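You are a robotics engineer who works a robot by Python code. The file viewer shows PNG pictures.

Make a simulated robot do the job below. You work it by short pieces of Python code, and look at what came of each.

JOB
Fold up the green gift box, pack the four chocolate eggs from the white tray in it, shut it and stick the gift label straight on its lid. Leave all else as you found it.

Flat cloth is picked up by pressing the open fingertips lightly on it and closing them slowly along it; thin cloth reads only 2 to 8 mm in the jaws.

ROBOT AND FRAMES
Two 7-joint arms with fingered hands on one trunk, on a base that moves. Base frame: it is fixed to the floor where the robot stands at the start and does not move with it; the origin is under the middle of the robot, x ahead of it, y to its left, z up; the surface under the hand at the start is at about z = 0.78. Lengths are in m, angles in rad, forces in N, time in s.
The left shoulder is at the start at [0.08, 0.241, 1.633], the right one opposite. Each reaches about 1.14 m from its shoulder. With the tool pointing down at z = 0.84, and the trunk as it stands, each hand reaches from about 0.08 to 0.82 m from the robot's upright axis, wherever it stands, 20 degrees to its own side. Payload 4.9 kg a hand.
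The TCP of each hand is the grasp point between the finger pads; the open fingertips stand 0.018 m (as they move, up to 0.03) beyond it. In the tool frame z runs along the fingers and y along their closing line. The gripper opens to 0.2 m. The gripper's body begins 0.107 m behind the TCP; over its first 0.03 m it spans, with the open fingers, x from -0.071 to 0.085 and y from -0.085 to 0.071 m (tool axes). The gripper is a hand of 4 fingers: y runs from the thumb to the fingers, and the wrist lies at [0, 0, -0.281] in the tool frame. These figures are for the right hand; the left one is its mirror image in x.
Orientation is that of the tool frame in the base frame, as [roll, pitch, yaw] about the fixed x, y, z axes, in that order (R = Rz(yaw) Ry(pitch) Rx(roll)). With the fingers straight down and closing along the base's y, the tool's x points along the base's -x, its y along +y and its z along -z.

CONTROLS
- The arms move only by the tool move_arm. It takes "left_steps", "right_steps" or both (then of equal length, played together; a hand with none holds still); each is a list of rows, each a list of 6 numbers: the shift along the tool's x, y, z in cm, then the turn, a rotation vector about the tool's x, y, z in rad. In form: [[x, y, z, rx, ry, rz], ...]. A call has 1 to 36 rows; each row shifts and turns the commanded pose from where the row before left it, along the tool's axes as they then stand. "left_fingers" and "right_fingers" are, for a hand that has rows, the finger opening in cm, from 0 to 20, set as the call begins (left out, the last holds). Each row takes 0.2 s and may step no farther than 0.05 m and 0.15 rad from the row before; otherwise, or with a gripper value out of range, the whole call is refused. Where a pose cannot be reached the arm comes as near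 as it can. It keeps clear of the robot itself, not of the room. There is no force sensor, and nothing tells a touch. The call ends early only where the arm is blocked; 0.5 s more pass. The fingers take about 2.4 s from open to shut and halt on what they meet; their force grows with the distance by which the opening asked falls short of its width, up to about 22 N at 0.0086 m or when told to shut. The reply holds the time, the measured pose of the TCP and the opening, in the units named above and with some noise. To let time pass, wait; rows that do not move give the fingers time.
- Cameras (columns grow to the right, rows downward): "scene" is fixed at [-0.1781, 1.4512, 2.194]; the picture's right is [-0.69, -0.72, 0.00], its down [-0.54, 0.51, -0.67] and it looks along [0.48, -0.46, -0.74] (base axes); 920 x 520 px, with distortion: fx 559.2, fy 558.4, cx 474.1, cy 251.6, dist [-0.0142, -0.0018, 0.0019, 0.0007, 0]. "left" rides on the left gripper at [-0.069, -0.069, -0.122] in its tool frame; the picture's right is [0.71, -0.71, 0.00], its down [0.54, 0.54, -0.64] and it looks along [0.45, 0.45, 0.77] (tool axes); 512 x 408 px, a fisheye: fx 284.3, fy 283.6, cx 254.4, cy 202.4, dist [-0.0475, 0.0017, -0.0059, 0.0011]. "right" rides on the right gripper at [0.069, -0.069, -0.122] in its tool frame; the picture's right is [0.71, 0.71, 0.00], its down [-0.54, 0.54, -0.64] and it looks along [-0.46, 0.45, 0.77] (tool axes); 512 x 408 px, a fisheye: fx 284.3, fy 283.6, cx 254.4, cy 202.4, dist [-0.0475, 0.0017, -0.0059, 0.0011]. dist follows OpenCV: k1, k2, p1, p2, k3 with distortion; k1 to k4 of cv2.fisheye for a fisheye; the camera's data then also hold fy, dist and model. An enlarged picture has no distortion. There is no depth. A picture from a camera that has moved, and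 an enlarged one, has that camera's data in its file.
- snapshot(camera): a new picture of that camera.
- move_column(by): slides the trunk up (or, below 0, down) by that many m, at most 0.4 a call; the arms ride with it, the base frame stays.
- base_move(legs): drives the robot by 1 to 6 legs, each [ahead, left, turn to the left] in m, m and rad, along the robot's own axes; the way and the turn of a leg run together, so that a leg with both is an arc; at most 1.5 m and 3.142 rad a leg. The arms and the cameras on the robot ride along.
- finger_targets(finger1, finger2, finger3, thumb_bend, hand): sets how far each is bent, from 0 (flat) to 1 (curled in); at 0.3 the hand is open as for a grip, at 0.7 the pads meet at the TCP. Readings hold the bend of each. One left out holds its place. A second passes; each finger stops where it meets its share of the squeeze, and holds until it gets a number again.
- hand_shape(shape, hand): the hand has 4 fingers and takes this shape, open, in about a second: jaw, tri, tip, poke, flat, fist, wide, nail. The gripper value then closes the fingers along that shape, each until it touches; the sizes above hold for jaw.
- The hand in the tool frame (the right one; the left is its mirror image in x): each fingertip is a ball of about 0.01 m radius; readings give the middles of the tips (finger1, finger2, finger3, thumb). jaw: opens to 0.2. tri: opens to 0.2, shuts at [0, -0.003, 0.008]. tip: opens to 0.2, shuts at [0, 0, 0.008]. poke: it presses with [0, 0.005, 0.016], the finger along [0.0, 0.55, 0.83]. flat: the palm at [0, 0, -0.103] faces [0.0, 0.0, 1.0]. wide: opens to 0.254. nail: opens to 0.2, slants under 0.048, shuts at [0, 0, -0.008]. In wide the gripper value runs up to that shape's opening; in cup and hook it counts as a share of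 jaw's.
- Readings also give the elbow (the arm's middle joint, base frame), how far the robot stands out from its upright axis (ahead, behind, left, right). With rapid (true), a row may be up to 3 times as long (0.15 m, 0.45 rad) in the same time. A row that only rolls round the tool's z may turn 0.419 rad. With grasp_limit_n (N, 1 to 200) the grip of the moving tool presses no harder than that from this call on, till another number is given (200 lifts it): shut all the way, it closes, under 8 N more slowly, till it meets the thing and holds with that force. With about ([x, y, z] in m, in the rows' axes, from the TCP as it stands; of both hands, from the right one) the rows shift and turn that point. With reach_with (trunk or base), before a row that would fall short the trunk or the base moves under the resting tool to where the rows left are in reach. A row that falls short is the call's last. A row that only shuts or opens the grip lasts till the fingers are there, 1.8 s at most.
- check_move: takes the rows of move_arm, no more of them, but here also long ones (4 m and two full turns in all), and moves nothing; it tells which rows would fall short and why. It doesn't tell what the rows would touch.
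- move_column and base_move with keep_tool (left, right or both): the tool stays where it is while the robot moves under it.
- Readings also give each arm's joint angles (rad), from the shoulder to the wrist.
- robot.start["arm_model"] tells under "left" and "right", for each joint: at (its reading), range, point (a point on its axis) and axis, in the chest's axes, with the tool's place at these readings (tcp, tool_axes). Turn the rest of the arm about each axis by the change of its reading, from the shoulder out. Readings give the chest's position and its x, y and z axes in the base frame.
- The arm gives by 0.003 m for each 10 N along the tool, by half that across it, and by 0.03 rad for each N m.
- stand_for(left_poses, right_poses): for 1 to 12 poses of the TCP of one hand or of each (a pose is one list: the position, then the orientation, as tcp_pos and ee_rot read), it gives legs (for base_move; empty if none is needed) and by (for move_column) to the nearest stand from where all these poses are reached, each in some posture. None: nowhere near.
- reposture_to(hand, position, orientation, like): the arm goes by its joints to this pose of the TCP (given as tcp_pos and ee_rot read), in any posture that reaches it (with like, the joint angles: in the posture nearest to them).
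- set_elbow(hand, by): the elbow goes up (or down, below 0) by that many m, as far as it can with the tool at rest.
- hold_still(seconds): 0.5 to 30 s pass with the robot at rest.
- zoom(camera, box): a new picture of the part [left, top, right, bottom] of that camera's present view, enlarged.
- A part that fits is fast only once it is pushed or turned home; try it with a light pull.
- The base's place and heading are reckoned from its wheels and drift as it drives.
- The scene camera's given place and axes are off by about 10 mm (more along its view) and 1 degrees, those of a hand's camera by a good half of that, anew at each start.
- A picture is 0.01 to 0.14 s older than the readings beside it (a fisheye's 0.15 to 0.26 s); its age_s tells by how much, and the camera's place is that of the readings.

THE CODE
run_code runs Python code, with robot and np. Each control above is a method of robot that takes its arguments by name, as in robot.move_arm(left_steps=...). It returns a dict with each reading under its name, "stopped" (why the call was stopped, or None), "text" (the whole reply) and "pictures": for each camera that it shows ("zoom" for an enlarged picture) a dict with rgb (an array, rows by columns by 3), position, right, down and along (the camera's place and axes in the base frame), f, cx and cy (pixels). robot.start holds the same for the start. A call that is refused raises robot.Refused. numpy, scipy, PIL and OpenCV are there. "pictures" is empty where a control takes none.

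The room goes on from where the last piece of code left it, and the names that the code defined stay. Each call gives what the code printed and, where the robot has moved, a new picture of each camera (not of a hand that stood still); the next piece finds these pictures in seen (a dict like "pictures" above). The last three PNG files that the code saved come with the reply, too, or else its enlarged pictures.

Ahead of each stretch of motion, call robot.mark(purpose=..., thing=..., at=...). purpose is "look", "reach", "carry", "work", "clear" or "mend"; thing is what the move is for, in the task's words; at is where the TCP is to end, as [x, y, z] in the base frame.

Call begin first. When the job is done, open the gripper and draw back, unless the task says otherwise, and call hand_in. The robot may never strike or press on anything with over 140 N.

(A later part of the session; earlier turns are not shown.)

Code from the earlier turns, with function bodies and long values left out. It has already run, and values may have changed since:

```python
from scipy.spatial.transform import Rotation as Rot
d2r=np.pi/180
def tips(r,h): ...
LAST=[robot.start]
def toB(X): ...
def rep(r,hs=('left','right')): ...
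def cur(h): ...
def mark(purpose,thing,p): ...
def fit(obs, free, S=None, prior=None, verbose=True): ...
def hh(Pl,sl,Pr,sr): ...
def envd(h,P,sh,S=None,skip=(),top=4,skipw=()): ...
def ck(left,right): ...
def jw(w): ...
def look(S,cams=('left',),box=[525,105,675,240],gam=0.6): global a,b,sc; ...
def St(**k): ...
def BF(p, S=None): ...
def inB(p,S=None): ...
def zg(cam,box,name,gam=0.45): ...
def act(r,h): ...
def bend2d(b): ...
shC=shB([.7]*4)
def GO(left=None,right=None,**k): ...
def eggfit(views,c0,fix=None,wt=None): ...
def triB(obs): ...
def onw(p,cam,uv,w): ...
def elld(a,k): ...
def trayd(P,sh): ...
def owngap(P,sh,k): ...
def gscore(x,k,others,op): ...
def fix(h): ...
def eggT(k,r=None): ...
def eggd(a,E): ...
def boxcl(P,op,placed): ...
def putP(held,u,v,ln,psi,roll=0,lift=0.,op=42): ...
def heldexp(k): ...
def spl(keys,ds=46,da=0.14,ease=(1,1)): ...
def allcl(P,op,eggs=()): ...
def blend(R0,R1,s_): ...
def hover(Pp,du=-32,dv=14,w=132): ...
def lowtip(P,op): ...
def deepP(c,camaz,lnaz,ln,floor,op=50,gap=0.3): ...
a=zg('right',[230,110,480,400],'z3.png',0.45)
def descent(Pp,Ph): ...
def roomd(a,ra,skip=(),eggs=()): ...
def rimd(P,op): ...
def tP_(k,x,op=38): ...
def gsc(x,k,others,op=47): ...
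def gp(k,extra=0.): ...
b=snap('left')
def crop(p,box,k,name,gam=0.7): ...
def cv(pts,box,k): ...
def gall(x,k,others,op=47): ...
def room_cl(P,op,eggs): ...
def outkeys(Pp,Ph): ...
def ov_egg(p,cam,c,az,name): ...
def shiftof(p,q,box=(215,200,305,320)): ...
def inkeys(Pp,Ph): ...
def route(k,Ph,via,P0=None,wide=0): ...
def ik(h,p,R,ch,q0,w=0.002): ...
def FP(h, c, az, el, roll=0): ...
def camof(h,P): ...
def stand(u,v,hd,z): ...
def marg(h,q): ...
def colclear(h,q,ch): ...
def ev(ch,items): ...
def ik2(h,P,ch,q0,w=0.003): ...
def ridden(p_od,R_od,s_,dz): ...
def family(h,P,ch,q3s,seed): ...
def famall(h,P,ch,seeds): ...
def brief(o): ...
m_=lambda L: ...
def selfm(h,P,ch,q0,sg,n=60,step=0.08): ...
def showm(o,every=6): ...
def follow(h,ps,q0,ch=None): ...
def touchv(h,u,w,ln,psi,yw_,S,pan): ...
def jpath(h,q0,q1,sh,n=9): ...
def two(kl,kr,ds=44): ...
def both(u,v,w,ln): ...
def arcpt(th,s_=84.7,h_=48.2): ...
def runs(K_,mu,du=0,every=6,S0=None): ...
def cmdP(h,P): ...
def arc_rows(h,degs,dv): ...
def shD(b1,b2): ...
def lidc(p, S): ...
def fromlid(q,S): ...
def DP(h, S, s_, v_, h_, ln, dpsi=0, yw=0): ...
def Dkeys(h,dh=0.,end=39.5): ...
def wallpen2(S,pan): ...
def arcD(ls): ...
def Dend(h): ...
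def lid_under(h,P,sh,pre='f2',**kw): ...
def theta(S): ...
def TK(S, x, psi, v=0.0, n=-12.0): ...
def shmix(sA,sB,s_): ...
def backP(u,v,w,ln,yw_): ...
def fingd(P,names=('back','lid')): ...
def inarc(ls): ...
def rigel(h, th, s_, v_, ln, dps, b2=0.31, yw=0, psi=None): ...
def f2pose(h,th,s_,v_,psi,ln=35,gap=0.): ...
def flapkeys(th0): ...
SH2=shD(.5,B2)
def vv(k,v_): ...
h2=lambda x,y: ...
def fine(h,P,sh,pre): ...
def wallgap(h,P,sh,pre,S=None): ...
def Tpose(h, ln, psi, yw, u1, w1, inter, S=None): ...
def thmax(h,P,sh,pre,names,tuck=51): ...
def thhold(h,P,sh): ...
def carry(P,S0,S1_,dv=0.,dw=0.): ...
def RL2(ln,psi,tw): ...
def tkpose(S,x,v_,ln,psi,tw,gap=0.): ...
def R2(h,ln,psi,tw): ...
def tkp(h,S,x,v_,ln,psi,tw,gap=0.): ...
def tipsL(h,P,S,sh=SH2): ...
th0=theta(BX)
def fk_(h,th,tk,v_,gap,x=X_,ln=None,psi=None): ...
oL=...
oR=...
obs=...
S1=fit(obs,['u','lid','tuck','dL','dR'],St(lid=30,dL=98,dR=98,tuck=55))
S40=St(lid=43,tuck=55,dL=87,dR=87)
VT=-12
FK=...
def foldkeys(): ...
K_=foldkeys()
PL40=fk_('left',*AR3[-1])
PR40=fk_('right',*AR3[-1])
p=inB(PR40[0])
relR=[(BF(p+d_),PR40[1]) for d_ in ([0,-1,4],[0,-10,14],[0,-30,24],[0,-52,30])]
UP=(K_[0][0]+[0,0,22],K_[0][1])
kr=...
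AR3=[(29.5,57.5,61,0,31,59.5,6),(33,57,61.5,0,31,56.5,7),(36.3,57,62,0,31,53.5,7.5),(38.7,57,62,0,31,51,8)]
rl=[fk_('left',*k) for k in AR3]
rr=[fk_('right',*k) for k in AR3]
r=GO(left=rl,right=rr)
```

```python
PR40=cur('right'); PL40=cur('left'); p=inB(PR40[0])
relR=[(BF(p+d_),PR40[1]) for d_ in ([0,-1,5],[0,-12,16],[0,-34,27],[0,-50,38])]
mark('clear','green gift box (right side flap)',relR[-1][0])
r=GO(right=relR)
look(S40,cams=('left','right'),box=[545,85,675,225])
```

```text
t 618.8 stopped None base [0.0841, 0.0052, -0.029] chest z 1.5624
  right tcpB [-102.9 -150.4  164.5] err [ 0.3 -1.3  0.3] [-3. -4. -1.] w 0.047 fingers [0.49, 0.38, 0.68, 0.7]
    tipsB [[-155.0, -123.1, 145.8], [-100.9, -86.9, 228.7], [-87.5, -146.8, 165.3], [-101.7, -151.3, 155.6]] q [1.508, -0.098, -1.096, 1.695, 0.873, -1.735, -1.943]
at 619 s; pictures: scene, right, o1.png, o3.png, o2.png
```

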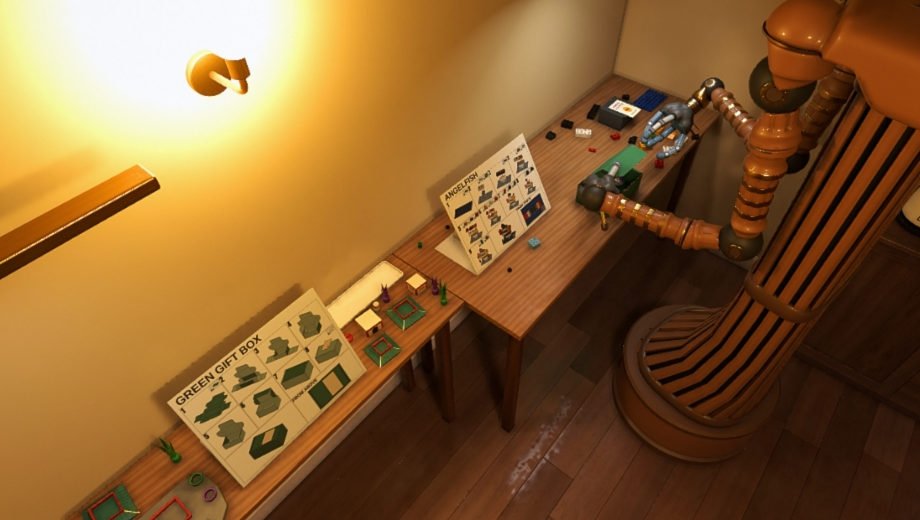

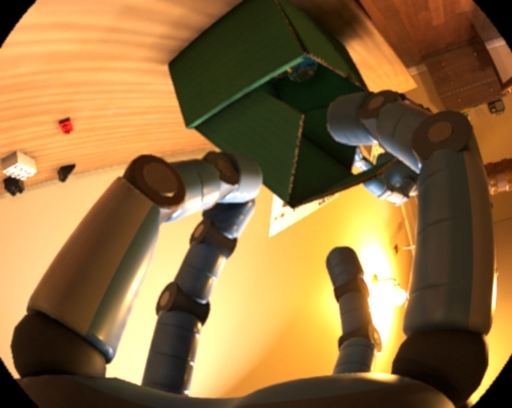

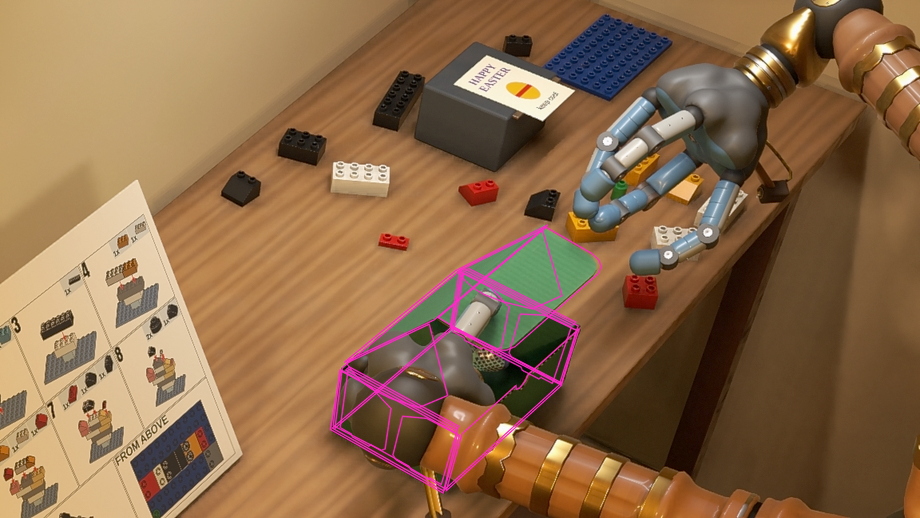

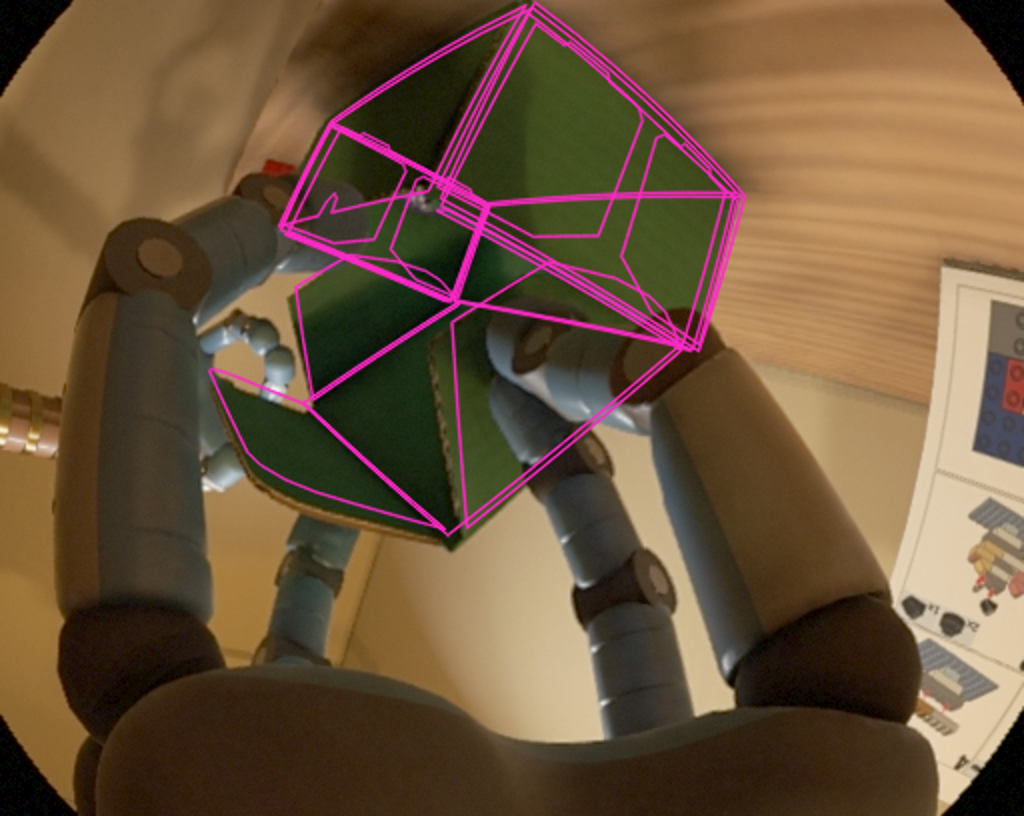

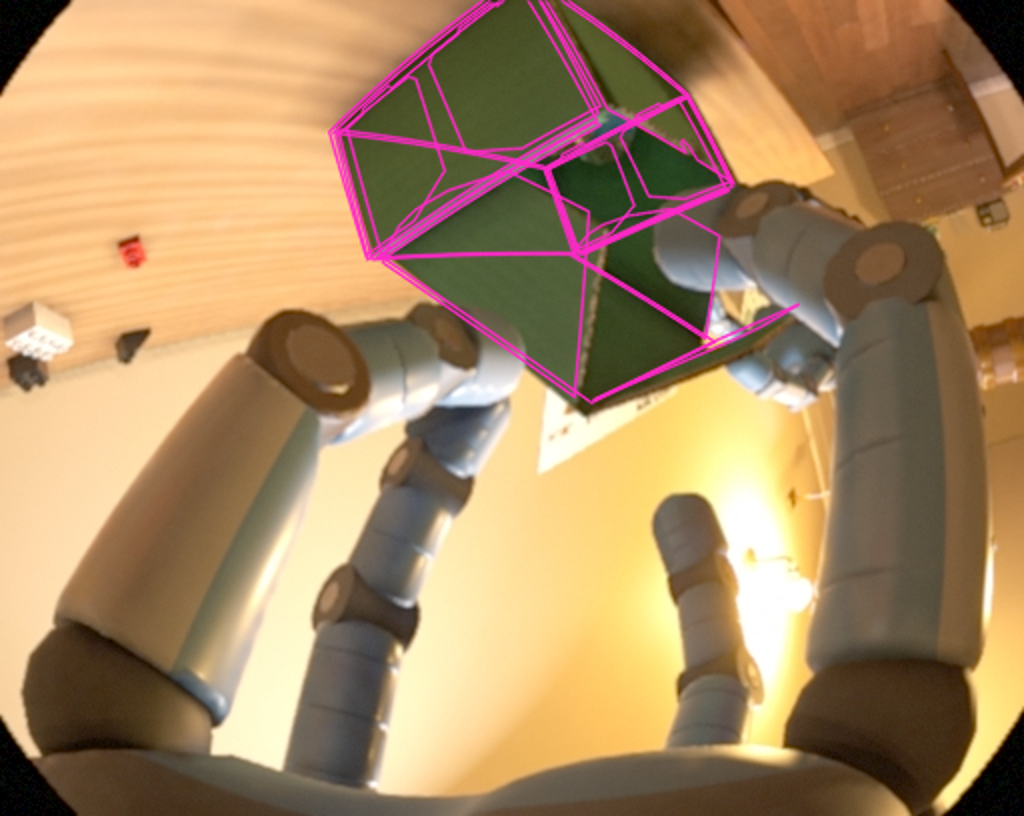

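```python
UP=(K_[0][0]+[0,0,22],K_[0][1]); p=inB(relR[-1][0])
kr=[relR[-1],(BF(p+[0,-8,38]),blend(PR40[1],UP[1],.33)),(BF((-22,-137,231)),blend(PR40[1],UP[1],.72)),(BF((-27,-55,238)),blend(PR40[1],UP[1],.97)),UP]
rr=spl(kr,ds=44); S41=St(lid=41,tuck=54,dL=87,dR=87)
print([envd('right',P,jw(62),S=S41,top=1)[0][0] for P in rr],[envd('right',P,SH2,S=S41,top=1)[0][0] for P in rr])
mark('reach','green gift box (tuck flap of the lid)',UP[0])
r=GO(right=rr,rf=6.2)
look(S41,cams=('left','right'),box=[545,85,675,225])
```

```text
[44.0, 48.5, 52.4, 54.1, 49.7, 39.3, 31.3, 32.9, 33.4, 25.4, 16.9] [43.6, 49.8, 55.5, 57.9, 46.6, 33.3, 28.1, 32.5, 34.2, 25.3, 16.4]
t 622.2 stopped None base [0.0842, 0.0053, -0.029] chest z 1.563
  right tcpB [-73.4  13.  220. ] err [ 0.5  0.9 -0.2] [-6.  3. -3.] w 0.0622 wide [0.58, 0.57, 0.58, 0.57]
    tipsB [[-97.7, 46.0, 209.8], [-40.0, 37.9, 213.3], [-48.9, -19.3, 214.8], [-104.6, -11.0, 210.4]] q [0.545, 0.489, -1.368, 1.864, 0.454, -1.881, 0.068]
at 623 s; pictures: scene, right, o1.png, o3.png, o2.png
```

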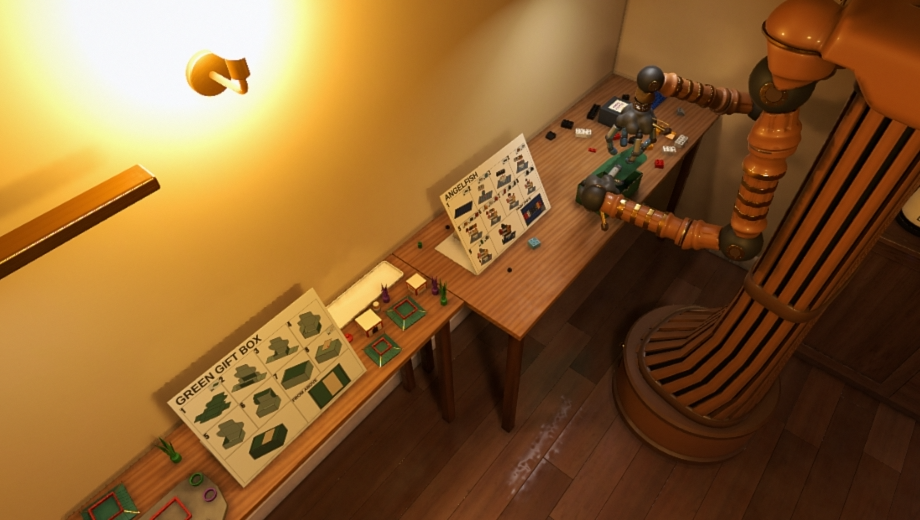

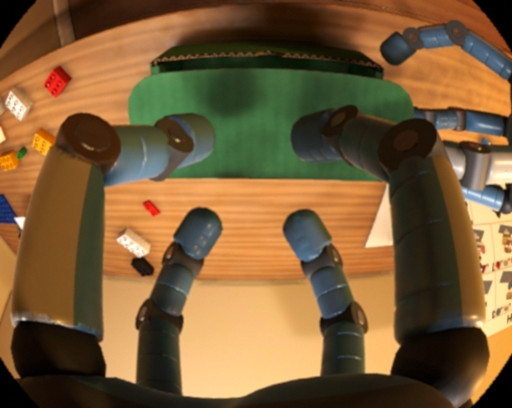

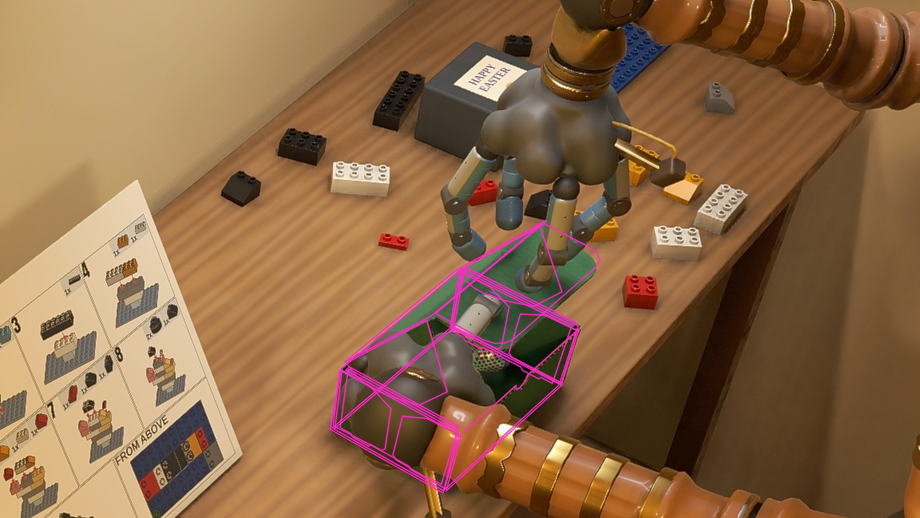

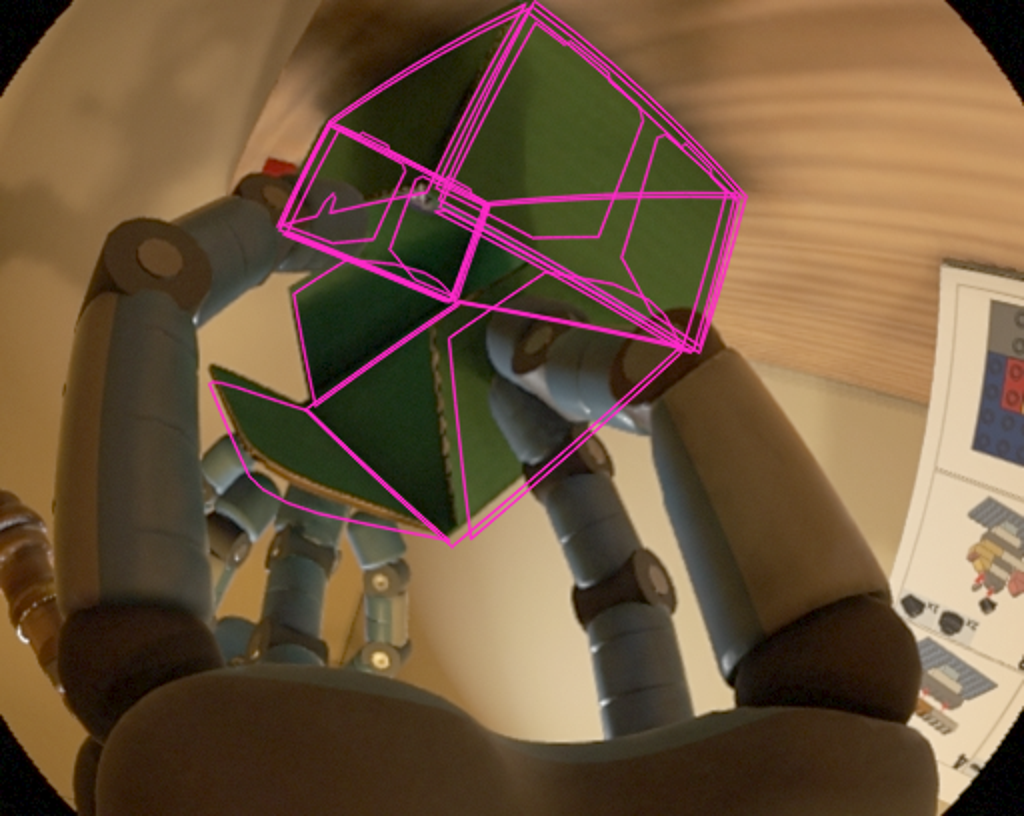

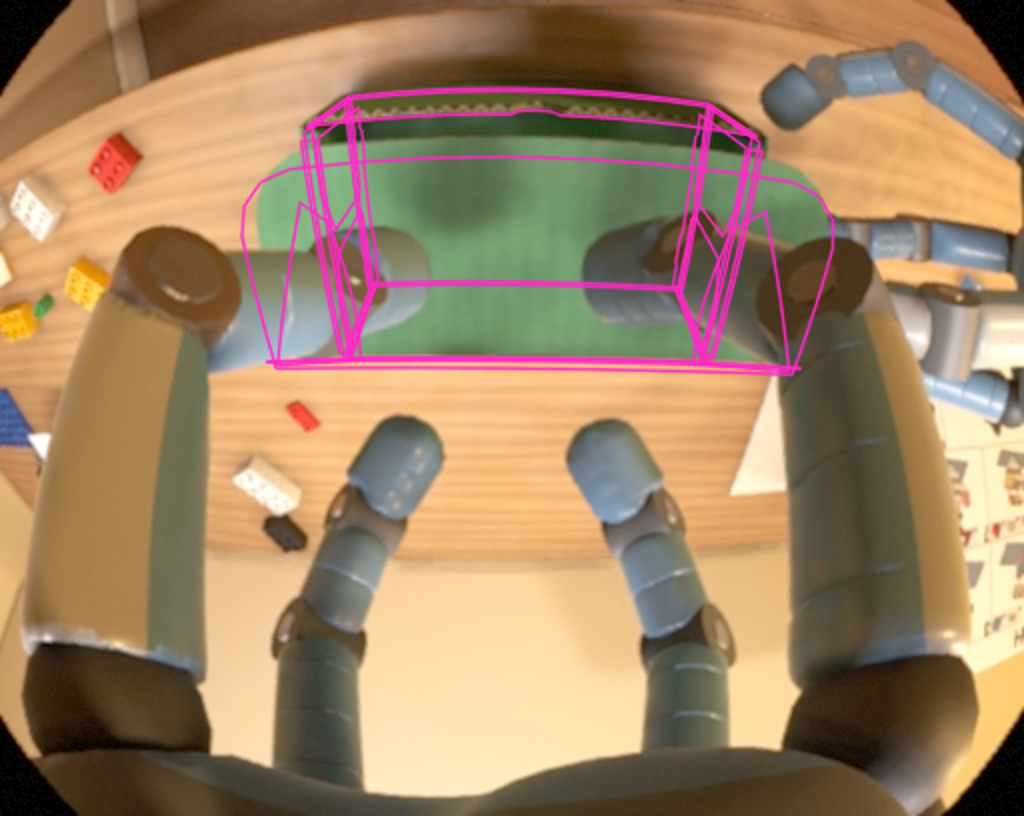

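```python
obs=[('left',b,h2(432,328),'dL',(243,166.5,0)),('left',b,h2(447,533),'lid',(276,97.5,0)),('left',b,h2(210,364),'tuck',(347,-78,0)),('left',b,h2(306,401),'lid',(276,-97.5,0)),('left',b,h2(739,192),'base',(67.5,109,-1)),('left',b,h2(524,2),'base',(-67.5,109,-1)),
('right',a,h2(304,128),'front',(-143.5,-105,0)),('right',a,h2(764,140),'front',(-143.5,105,0)),('right',a,h2(515,136),'tuck',(348,-12,-1.5)),('right',a,h2(515,357),'tuck',(276,-12,-1.5))]
S1=fit(obs,['u','v','yaw','lid','tuck'],S41)
PB_=backP(118,-40,21,32,-4.8); PLc=cur('left'); p=inB(PLc[0]); print(p.round(0),inB(PB_[0]).round(0),np.linalg.norm(Rot.from_matrix(PB_[1]@PLc[1].T).as_rotvec())/d2r)
relL=[(BF(p+d_),PLc[1]) for d_ in ([0,2,5],[2,14,15],[8,36,24],[20,50,30])]
kl=[relL[-1],(BF((55,165,160)),blend(PLc[1],PB_[1],.35)),(BF((118,105,140)),blend(PLc[1],PB_[1],.7)),(BF((140,15,80)),blend(PLc[1],PB_[1],.95)),(BF(inB(PB_[0])+[16,3,6]),PB_[1]),PB_]
rl=spl(kl,ds=42); S45=St(lid=45,tuck=58,dL=87,dR=87)
for P in relL: print(inB(P[0]).round(0),envd('left',P,SH2,S=S45,top=2),hh(P,SH2,K_[1],jw(62)))
for i,P in enumerate(rl):
    sh=shmix(SH2,shC,min(1,(i+1)*.2/2.0)); print(i,inB(P[0]).round(0),envd('left',P,sh,S=S45,top=3),hh(P,sh,K_[1],jw(62))[0])
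print(ck(relL+rl,[K_[0],K_[1]]))
for q,e,el in follow('left',relL+rl,LAST[0]['left_joint angles'])[::3]: print(q.round(2),round(e,1),el.round(0))
```

```text
{'u': -42.8, 'v': 20.6, 'yaw': -7.9, 'lid': 42.7, 'tuck': 59.6} res [3.7 3.2 0.3 4.1 3.2 3.3 1.7 4.2 2.7 3.2]
[-36. 122. 126.] [118. -36.  28.] 53.468080713960546
[-36. 124. 131.] [(8.4, 'f3dT', 'dL'), (11.1, 'f2dT', 'tuck')] (22.0, 'f2dT', 'f1d')
[-34. 136. 141.] [(20.6, 'f2dT', 'tuck'), (20.8, 'f3dT', 'dL')] (32.5, 'f2dT', 'f1m')
[-28. 158. 150.] [(28.5, 'f2dT', 'tuck'), (31.1, 'f2dT', 'lid')] (53.6, 'f2dT', 'f1m')
[-16. 172. 156.] [(34.5, 'f2dT', 'lid'), (35.3, 'f2dT', 'tuck')] (59.1, 'f2dT', 'f2p')
0 [ -4. 173. 158.] [(30.0, 'f2dT', 'lid'), (31.8, 'f2dT', 'tuck'), (35.0, 'f2dT', 'dL')] 61.3
1 [ 17. 173. 159.] [(30.5, 'f2dT', 'lid'), (33.1, 'f2dT', 'dL'), (33.3, 'f2dT', 'tuck')] 62.5
2 [ 44. 168. 160.] [(38.9, 'f2dT', 'lid'), (39.7, 'f2dT', 'dL'), (43.3, 'f2dT', 'tuck')] 64.1
3 [ 71. 157. 159.] [(47.2, 'f2dT', 'lid'), (48.2, 'f2dT', 'dL'), (58.3, 'f2d', 'tuck')] 64.3
4 [100. 133. 151.] [(42.3, 'f1dT', 'dL'), (42.6, 'f1dT', 'lid'), (48.7, 'f1dT', 'sL')] 64.5
5 [118. 105. 140.] [(36.0, 'f1d', 'lid'), (36.6, 'f1d', 'dL'), (38.2, 'f1dT', 'back')] 60.1
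6 [128.  72. 122.] [(27.4, 'f1m', 'lid'), (28.6, 'f1m', 'dL'), (29.5, 'f1m', 'back')] 62.3
7 [135.  41. 101.] [(25.1, 'f1m', 'lid'), (25.2, 'f1m', 'back'), (30.1, 'f1m', 'dL')] 64.5
8 [140.  11.  77.] [(25.6, 'f1p', 'lid'), (25.7, 'f1p', 'back'), (34.6, 'cam', 'CARD')] 66.1
9 [141. -18.  52.] [(24.6, 'f1p', 'back'), (24.8, 'f1p', 'lid'), (30.9, 'thdT', 'table')] 68.7
10 [133. -33.  32.] [(11.5, 'thdT', 'table'), (15.5, 'f2p', 'back'), (15.5, 'f2p', 'lid')] 68.8
11 [118. -36.  28.] [(0.4, 'f2p', 'lid'), (0.5, 'f2p', 'back'), (6.8, 'thdT', 'table')] 58.6
every row is in reach
[ 0.24 -0.24  0.03  1.79  0.95 -1.37 -1.79] 0.0 [-527.  366.  339.]
[ 0.27 -0.17  0.1   1.8   0.96 -1.5  -1.8 ] 0.0 [-500.  367.  336.]
[ 0.24  0.03  0.08  1.65  0.85 -1.61 -1.94] 0.0 [-409.  366.  338.]
[ 0.15  0.27 -0.04  1.37  0.7  -1.6  -2.14] 0.0 [-304.  345.  365.]
[ 0.02  0.42 -0.14  1.05  0.64 -1.4  -2.26] 0.0 [-250.  304.  394.]
[-0.07  0.44 -0.16  0.91  0.64 -1.26 -2.28] 0.0 [-250.  284.  398.]
at 623 s; pictures: scene
```

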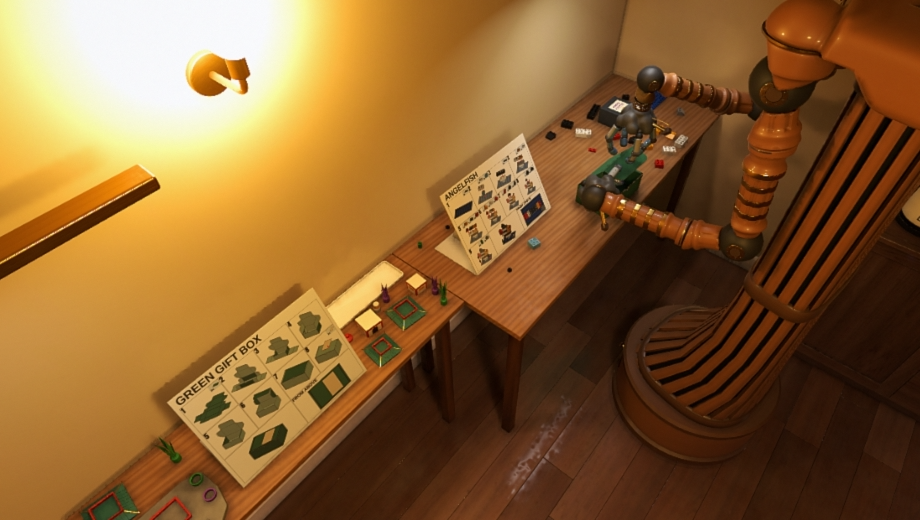

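```python
print([ [x for x in envd('left',P,shC,S=S45,top=30) if x[2]=='CARD'][0][:2] for P in rl])
KH=TK(St(lid=43.3,tuck=65),44,7.5,v=VT)
rr=[(K_[0][0]+[0,0,9],K_[0][1]),K_[0],K_[1],KH]
mark('work','green gift box (tuck flap, hold the lid down)',KH[0])
r=GO(left=[PLc]*4+relL,right=rr)
look(St(lid=44.5,tuck=61,dL=87,dR=87),cams=('left','right'),box=[545,85,675,225])
```

```text
[(150.1, 'f3m'), (133.2, 'f3m'), (110.4, 'thm'), (85.4, 'thm'), (56.5, 'thp'), (42.8, 'thp'), (38.7, 'thp'), (35.1, 'cam'), (34.6, 'cam'), (56.2, 'cam'), (71.0, 'cam'), (75.4, 'cam')]
t 624.6 stopped None base [0.0842, 0.0052, -0.029] chest z 1.5629
  left tcpB [-32.4 195.7 154.8] err [ 1.1  3.3 -1.4] [ 2. -3.  3.] w 0.047 fingers [0.49, 0.38, 0.69, 0.7]
    tipsB [[-89.1, 187.0, 131.7], [-48.2, 134.5, 218.2], [-19.4, 187.7, 154.3], [-28.7, 196.1, 141.0]] q [0.272, -0.178, 0.119, 1.805, 0.972, -1.504, -1.803]
  right tcpB [-76.3  11.  190.7] err [-0.5 -1.4 -0.6] [ 1. -0.  1.] w 0.062 wide [0.58, 0.58, 0.57, 0.57]
    tipsB [[-98.9, 42.3, 179.7], [-42.7, 36.0, 186.1], [-51.3, -22.5, 187.1], [-106.8, -13.2, 179.2]] q [0.637, 0.431, -1.461, 1.868, 0.351, -1.794, 0.031]
at 625 s; pictures: scene, right, left, o1.png, o3.png, o2.png
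```

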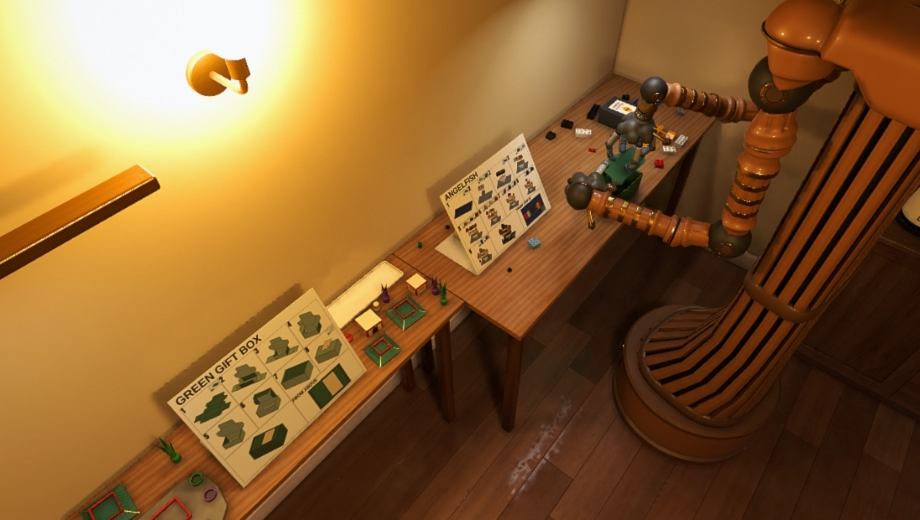

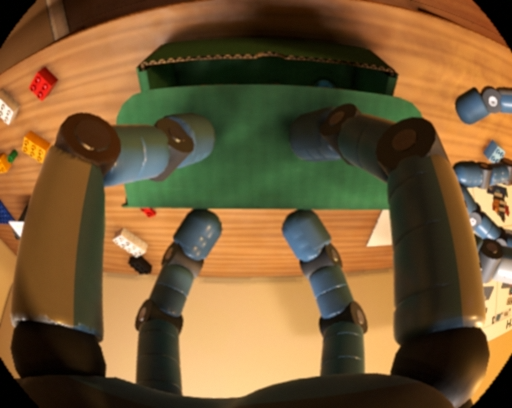

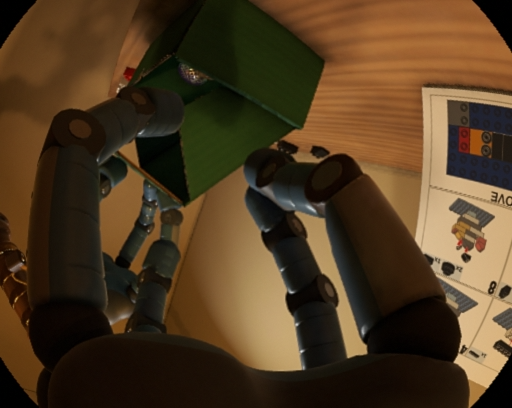

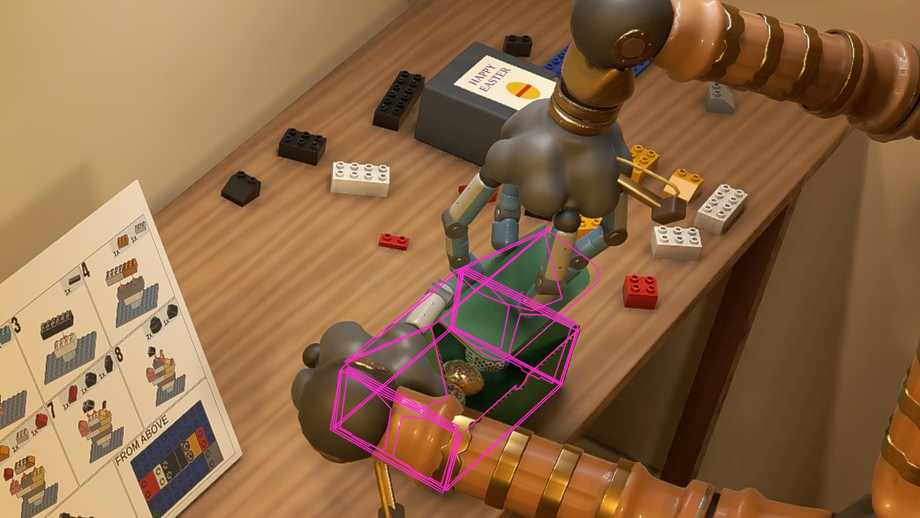

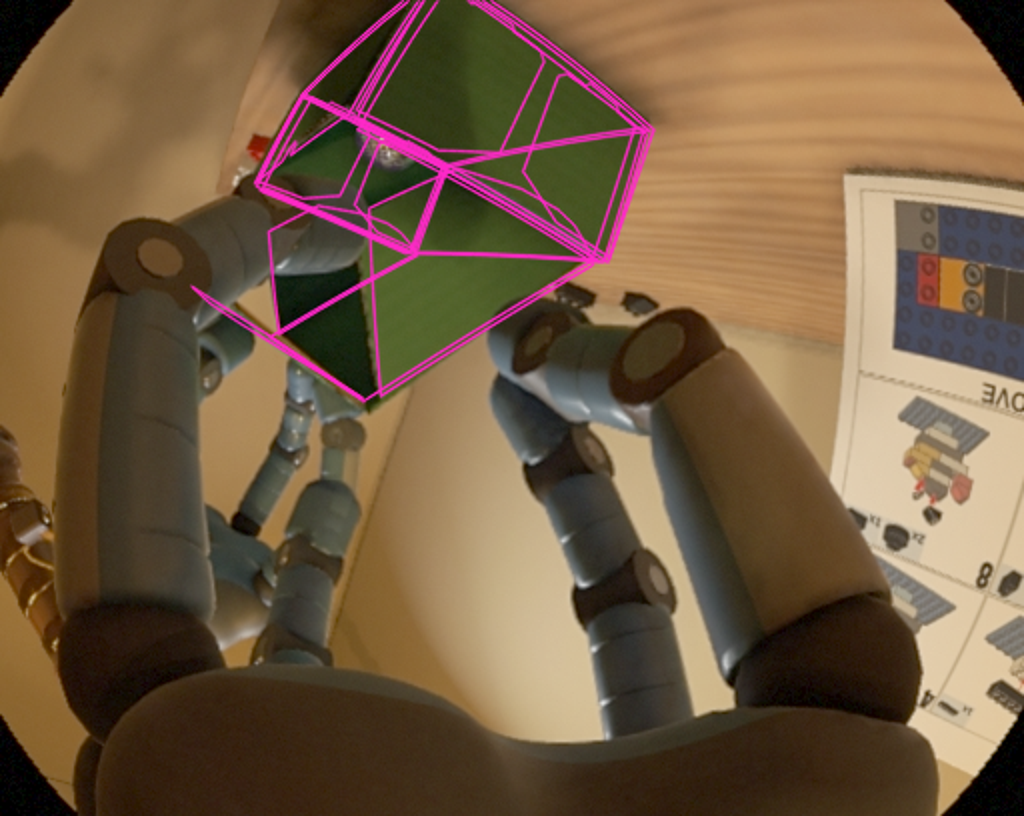

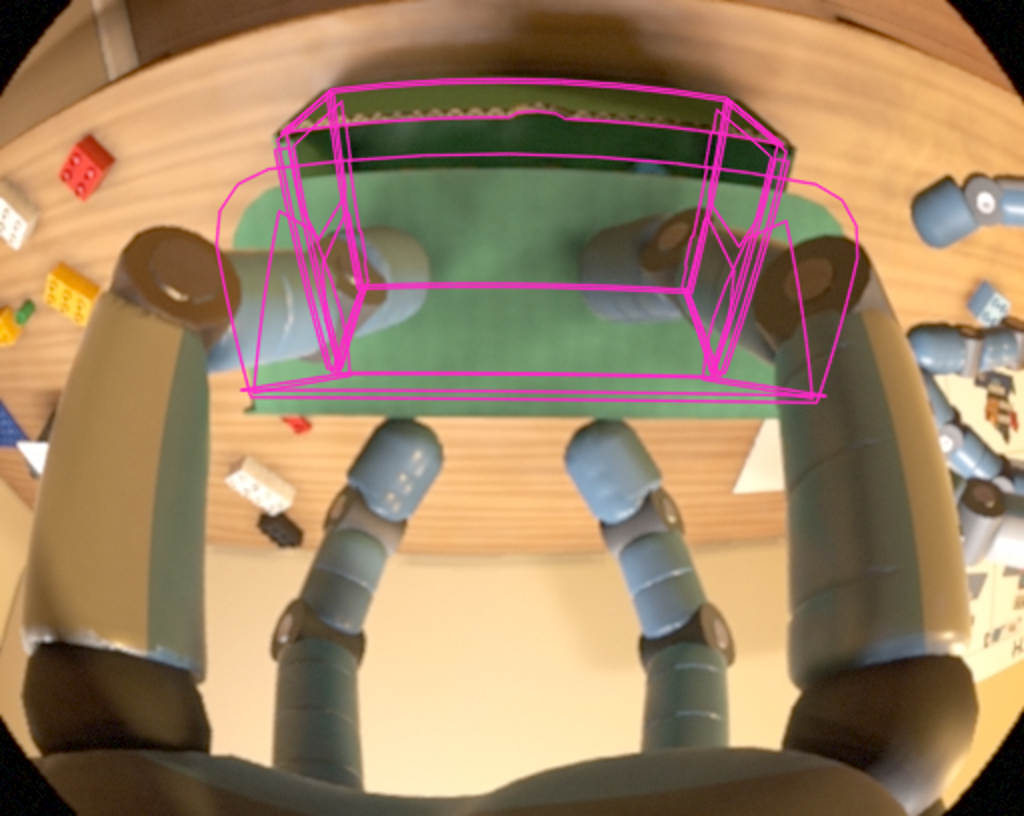

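```python
PB_=backP(118,-41,22.5,32,-4.8)
kl=[cur('left'),(BF((52,160,163)),blend(PLc[1],PB_[1],.35)),(BF((113,100,143)),blend(PLc[1],PB_[1],.7)),(BF((137,12,82)),blend(PLc[1],PB_[1],.95)),(BF(inB(PB_[0])+[16,3,6]),PB_[1])]
rl=spl(kl,ds=42,ease=(1,0))+[(BF(inB(PB_[0])+[5,0,1]),PB_[1]),PB_]
for i,P in enumerate(rl):
    sh=shmix(SH2,shC,min(1,(i+1)*.2/2.0)); print(i,envd('left',P,sh,S=S41,top=1),envd('left',P,SH2,S=S41,top=1),[x for x in envd('left',P,shC,S=S45,top=30) if x[2]=='CARD'][0][:2])
mark('reach','green gift box (back wall, steady it)',PB_[0])
r=GO(left=rl,lf=0)
look(St(lid=42,tuck=68,dL=87,dR=87),cams=('left','right'),box=[545,85,675,225]); print(fingd(act(r,'left')))
```

```text
0 [(25.2, 'f2dT', 'lid')] [(29.1, 'f2dT', 'lid')] (150.6, 'f3m')
1 [(23.0, 'f2dT', 'lid')] [(28.3, 'f2dT', 'lid')] (134.4, 'f3m')
2 [(30.2, 'f2dT', 'lid')] [(32.3, 'f2dT', 'lid')] (111.5, 'thm')
3 [(40.1, 'f2dT', 'lid')] [(41.2, 'f2dT', 'lid')] (85.8, 'thm')
4 [(32.8, 'f1dT', 'dL')] [(27.7, 'f1dT', 'dL')] (57.2, 'thp')
5 [(27.6, 'f1d', 'lid')] [(10.3, 'f1dT', 'lid')] (47.9, 'thp')
6 [(23.1, 'f1m', 'lid')] [(-0.7, 'f1d', 'lid')] (46.6, 'palm')
7 [(22.6, 'f1m', 'lid')] [(-3.7, 'f1m', 'lid')] (35.9, 'cam')
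8 [(20.0, 'f1p', 'back')] [(-4.5, 'f1p', 'back')] (47.9, 'cam')
9 [(14.3, 'f1dT', 'table')] [(-12.0, 'f2m', 'lid')] (71.7, 'cam')
10 [(6.0, 'f2p', 'lid')] [(-13.5, 'f1p', 'back')] (75.7, 'cam')
11 [(1.1, 'f2p', 'lid')] [(-13.5, 'f1p', 'back')] (76.5, 'cam')
t 627.5 stopped None base [0.0841, 0.0052, -0.029] chest z 1.5626
  left tcpB [ 73.3 -31.   29.8] err [3.4 2.8 0.5] [ 3.  5. -2.] w 0.0104 wide [0.67, 0.54, 0.68, 0.7]
    tipsB [[64.3, -23.3, 17.3], [31.9, -58.8, 43.6], [76.5, -44.9, 26.3], [79.8, -32.4, 18.0]] q [-0.065, 0.428, -0.148, 0.946, 0.63, -1.285, -2.276]
{'f1p': (5.0, [46.0, 81.0]), 'f2p': (2.3, [-6.0, 147.0])}
at 628 s; pictures: scene, left, o1.png, o3.png, o2.png
```

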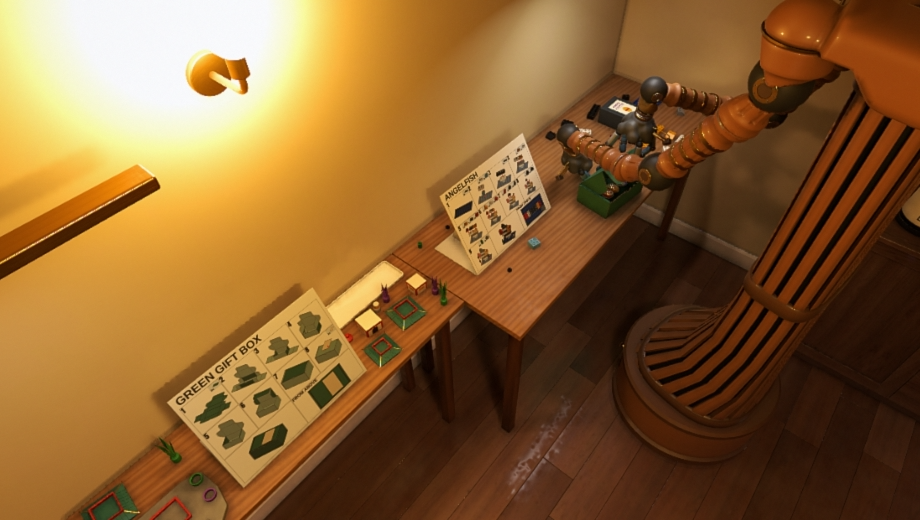

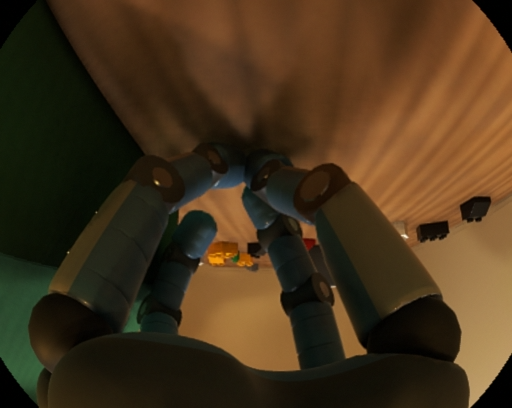

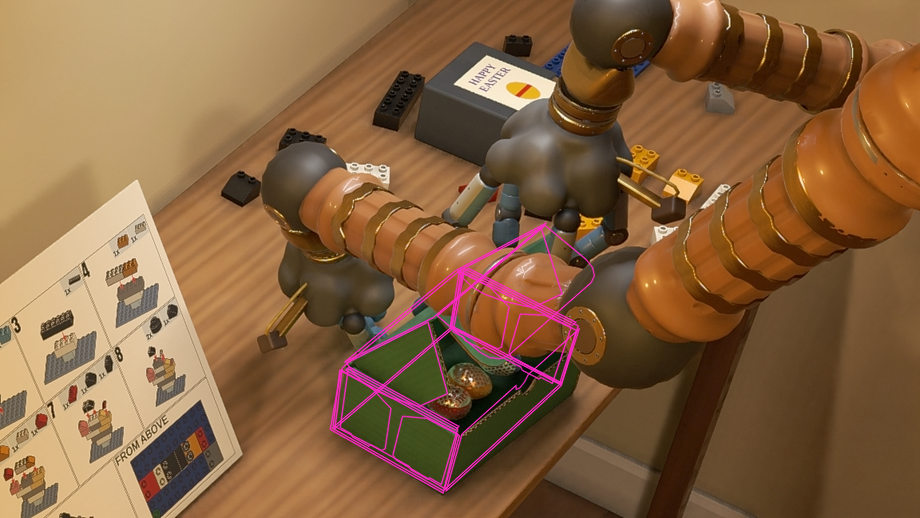

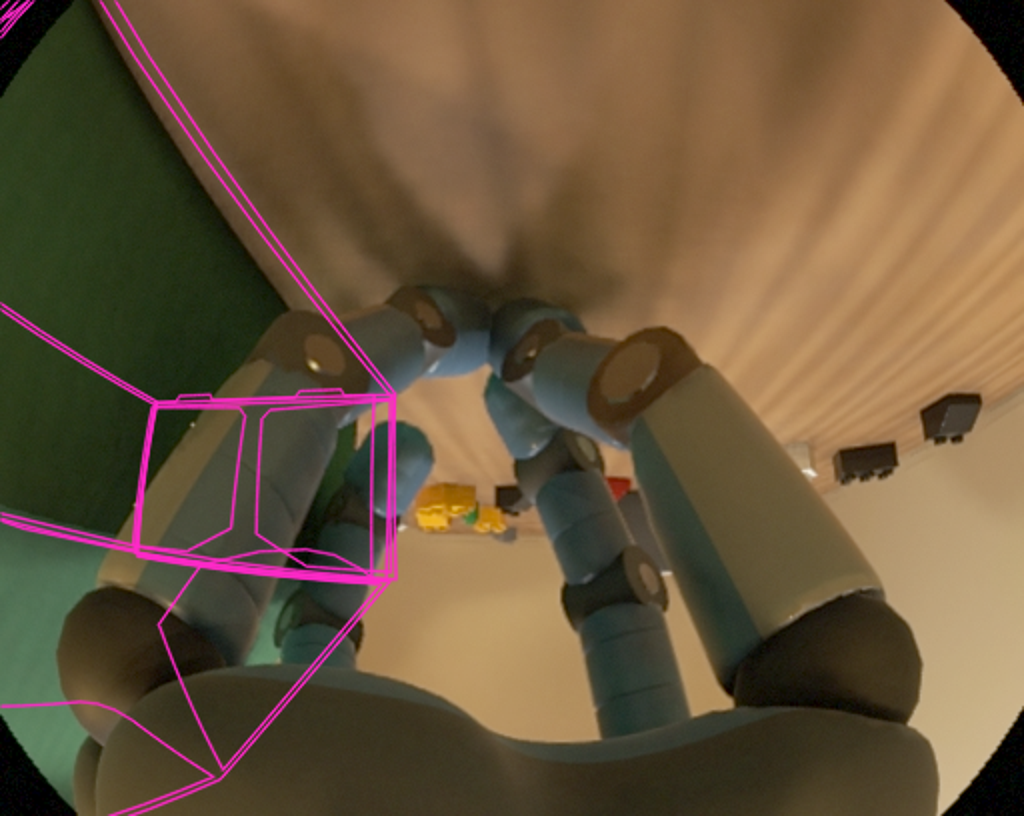

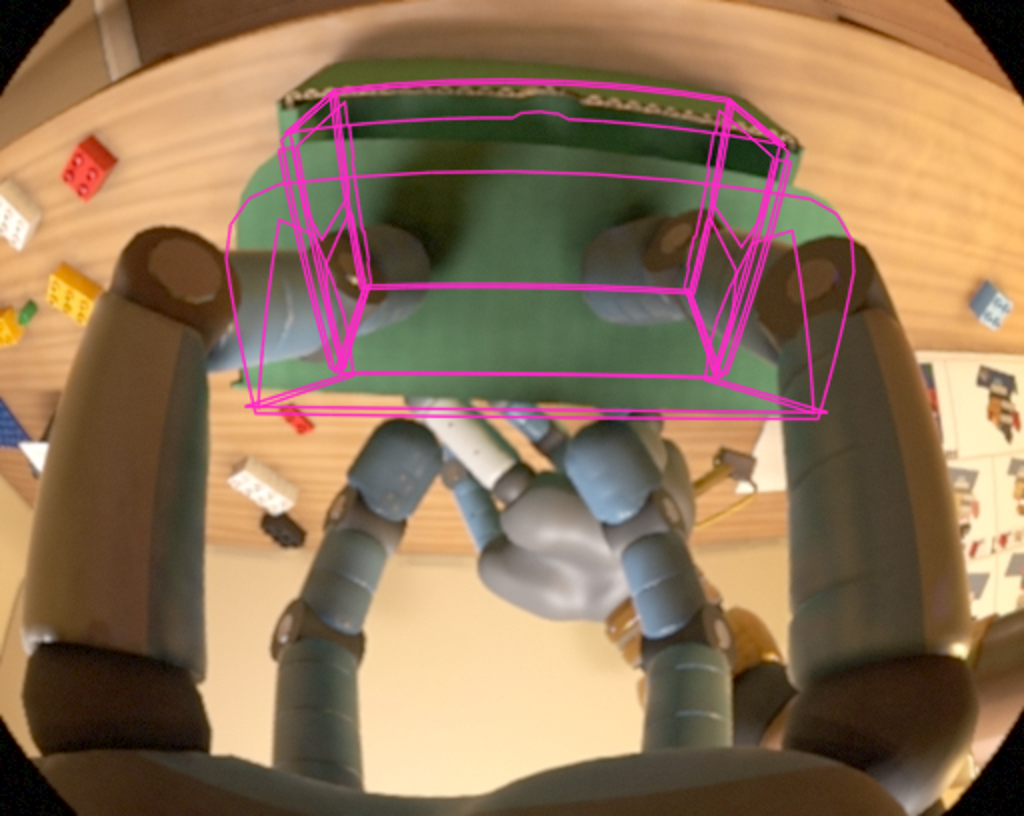

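```python
r2=robot.snapshot(camera='right'); print({k:r2.get(k) for k in ('t','left_bend','left_grip_width','left_fingertips','right_bend','right_fingertips')})
z1=zg('right',[100,10,440,260],'z1.png',0.6); z3=zg('scene',[570,150,660,225],'z3.png',0.7)
```

```text
{'t': None, 'left_bend': None, 'left_grip_width': None, 'left_fingertips': None, 'right_bend': None, 'right_fingertips': None}
at 628 s; pictures: z1.png, z3.png
```

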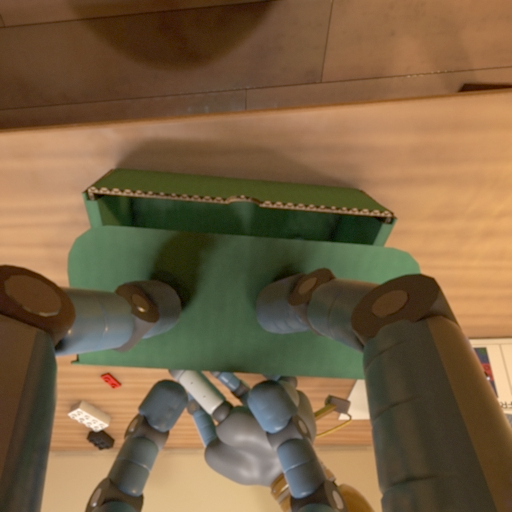

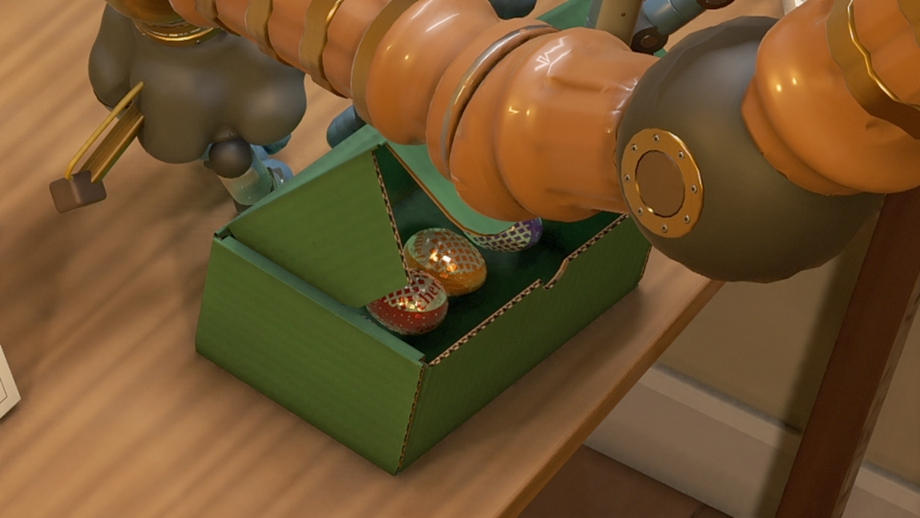

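```python
obs=[('right',z1,(86,191),'front',(-143.5,-105,0)),('right',z1,(394,217),'front',(-143.5,105,0)),('right',z1,(113,169),'base',(-67.5,-108,-1)),('right',z1,(362,191),'base',(-67.5,108,-1)),('right',z1,(72,362),'lid',(276,-97.5,-1.5)),('right',z1,(100,226),'tuck',(348,-73,-1.5)),('right',z1,(388,248),'tuck',(348,73,-1.5)),
('scene',z3,(196,350),'base',(67.5,109,-1)),('scene',z3,(396,474),'base',(-67.5,109,-1)),('scene',z3,(428,365),'front',(-143.5,105,0)),('scene',z3,(409,286),'dL',(243,166.5,0)),('scene',z3,(386,142),'lid',(276,97.5,0))]
S1=fit(obs,['u','v','yaw','lid','tuck'],St(lid=42,tuck=66,dL=87,dR=87))
print(envd('left',act(r,'left'),[bend2d(.67),bend2d(.54),bend2d(.68),bend2d(.7)],S=S1,top=3),envd('right',cur('right'),jw(62),S=S1,top=3))
mark('reach','green gift box (back wall, steady it)',PB_[0])
r=robot.finger_targets(finger2=.69,hand='left'); rep(r)
```

```text
{'u': -51.7, 'v': 20.1, 'yaw': -12.0, 'lid': 41.0, 'tuck': 80.4} res [1.8 3.8 2.4 5.9 1.4 1.8 1.1 0.9 1.8 0.3 0.9 2.7]
[(-2.3, 'f2m', 'back'), (-1.9, 'f2m', 'lid'), (6.0, 'f1dT', 'table')] [(2.8, 'thdT', 'tuck'), (3.5, 'f2dT', 'lid'), (46.5, 'f3d', 'dR')]
t 629.4 stopped None base [0.0842, 0.0052, -0.029] chest z 1.5625
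  left tcpB [ 71.9 -30.2  27.4] err [ 2.   3.6 -1.9] [ 2. -0.  0.] w 0.0003 fingers [0.68, 0.64, 0.68, 0.7]
    tipsB [[63.0, -27.8, 14.1], [51.8, -44.6, 28.1], [75.1, -44.1, 23.9], [78.4, -31.5, 15.6]] q [-0.063, 0.419, -0.148, 0.956, 0.628, -1.281, -2.278]
  right tcpB [-76.2  11.2 191.3] err [-0.5 -1.2 -0. ] [-1. -1. -3.] w 0.0632 wide [0.58, 0.58, 0.57, 0.57]
    tipsB [[-98.9, 44.1, 179.8], [-42.5, 36.1, 186.6], [-51.4, -22.4, 187.8], [-108.3, -13.9, 179.7]] q [0.635, 0.431, -1.461, 1.869, 0.347, -1.798, 0.035]
at 629 s; pictures: scene, left
```

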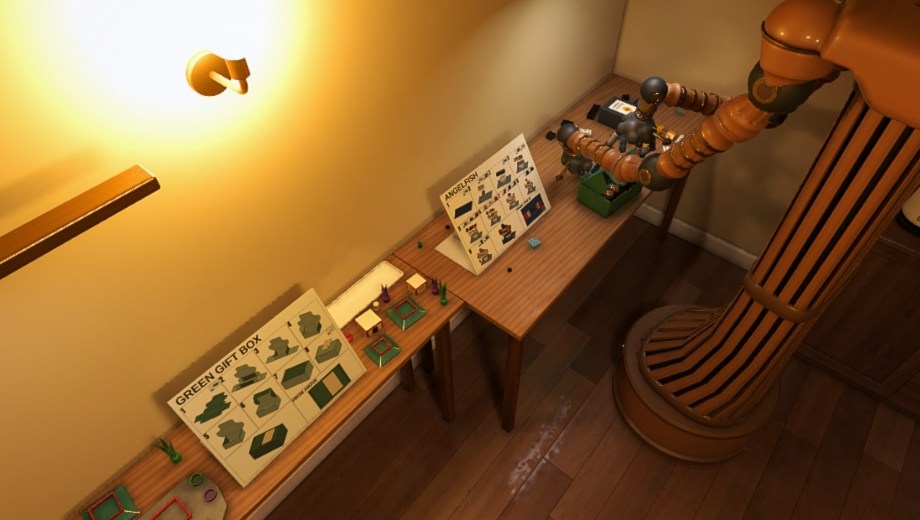

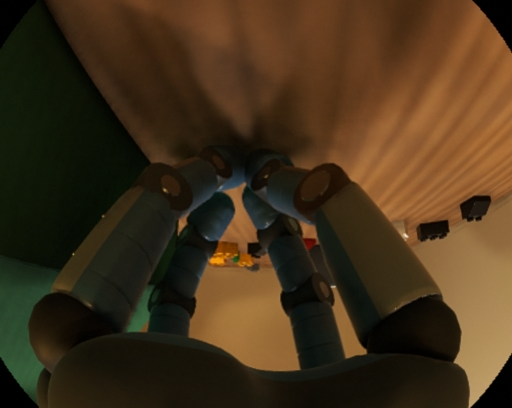

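```python
look(S1,cams=('left','right'),box=[570,150,660,225]); z1=zg('right',[100,10,440,260],'z1.png',0.6)
```

```text
at 629 s; pictures: o3.png, o2.png, z1.png
```

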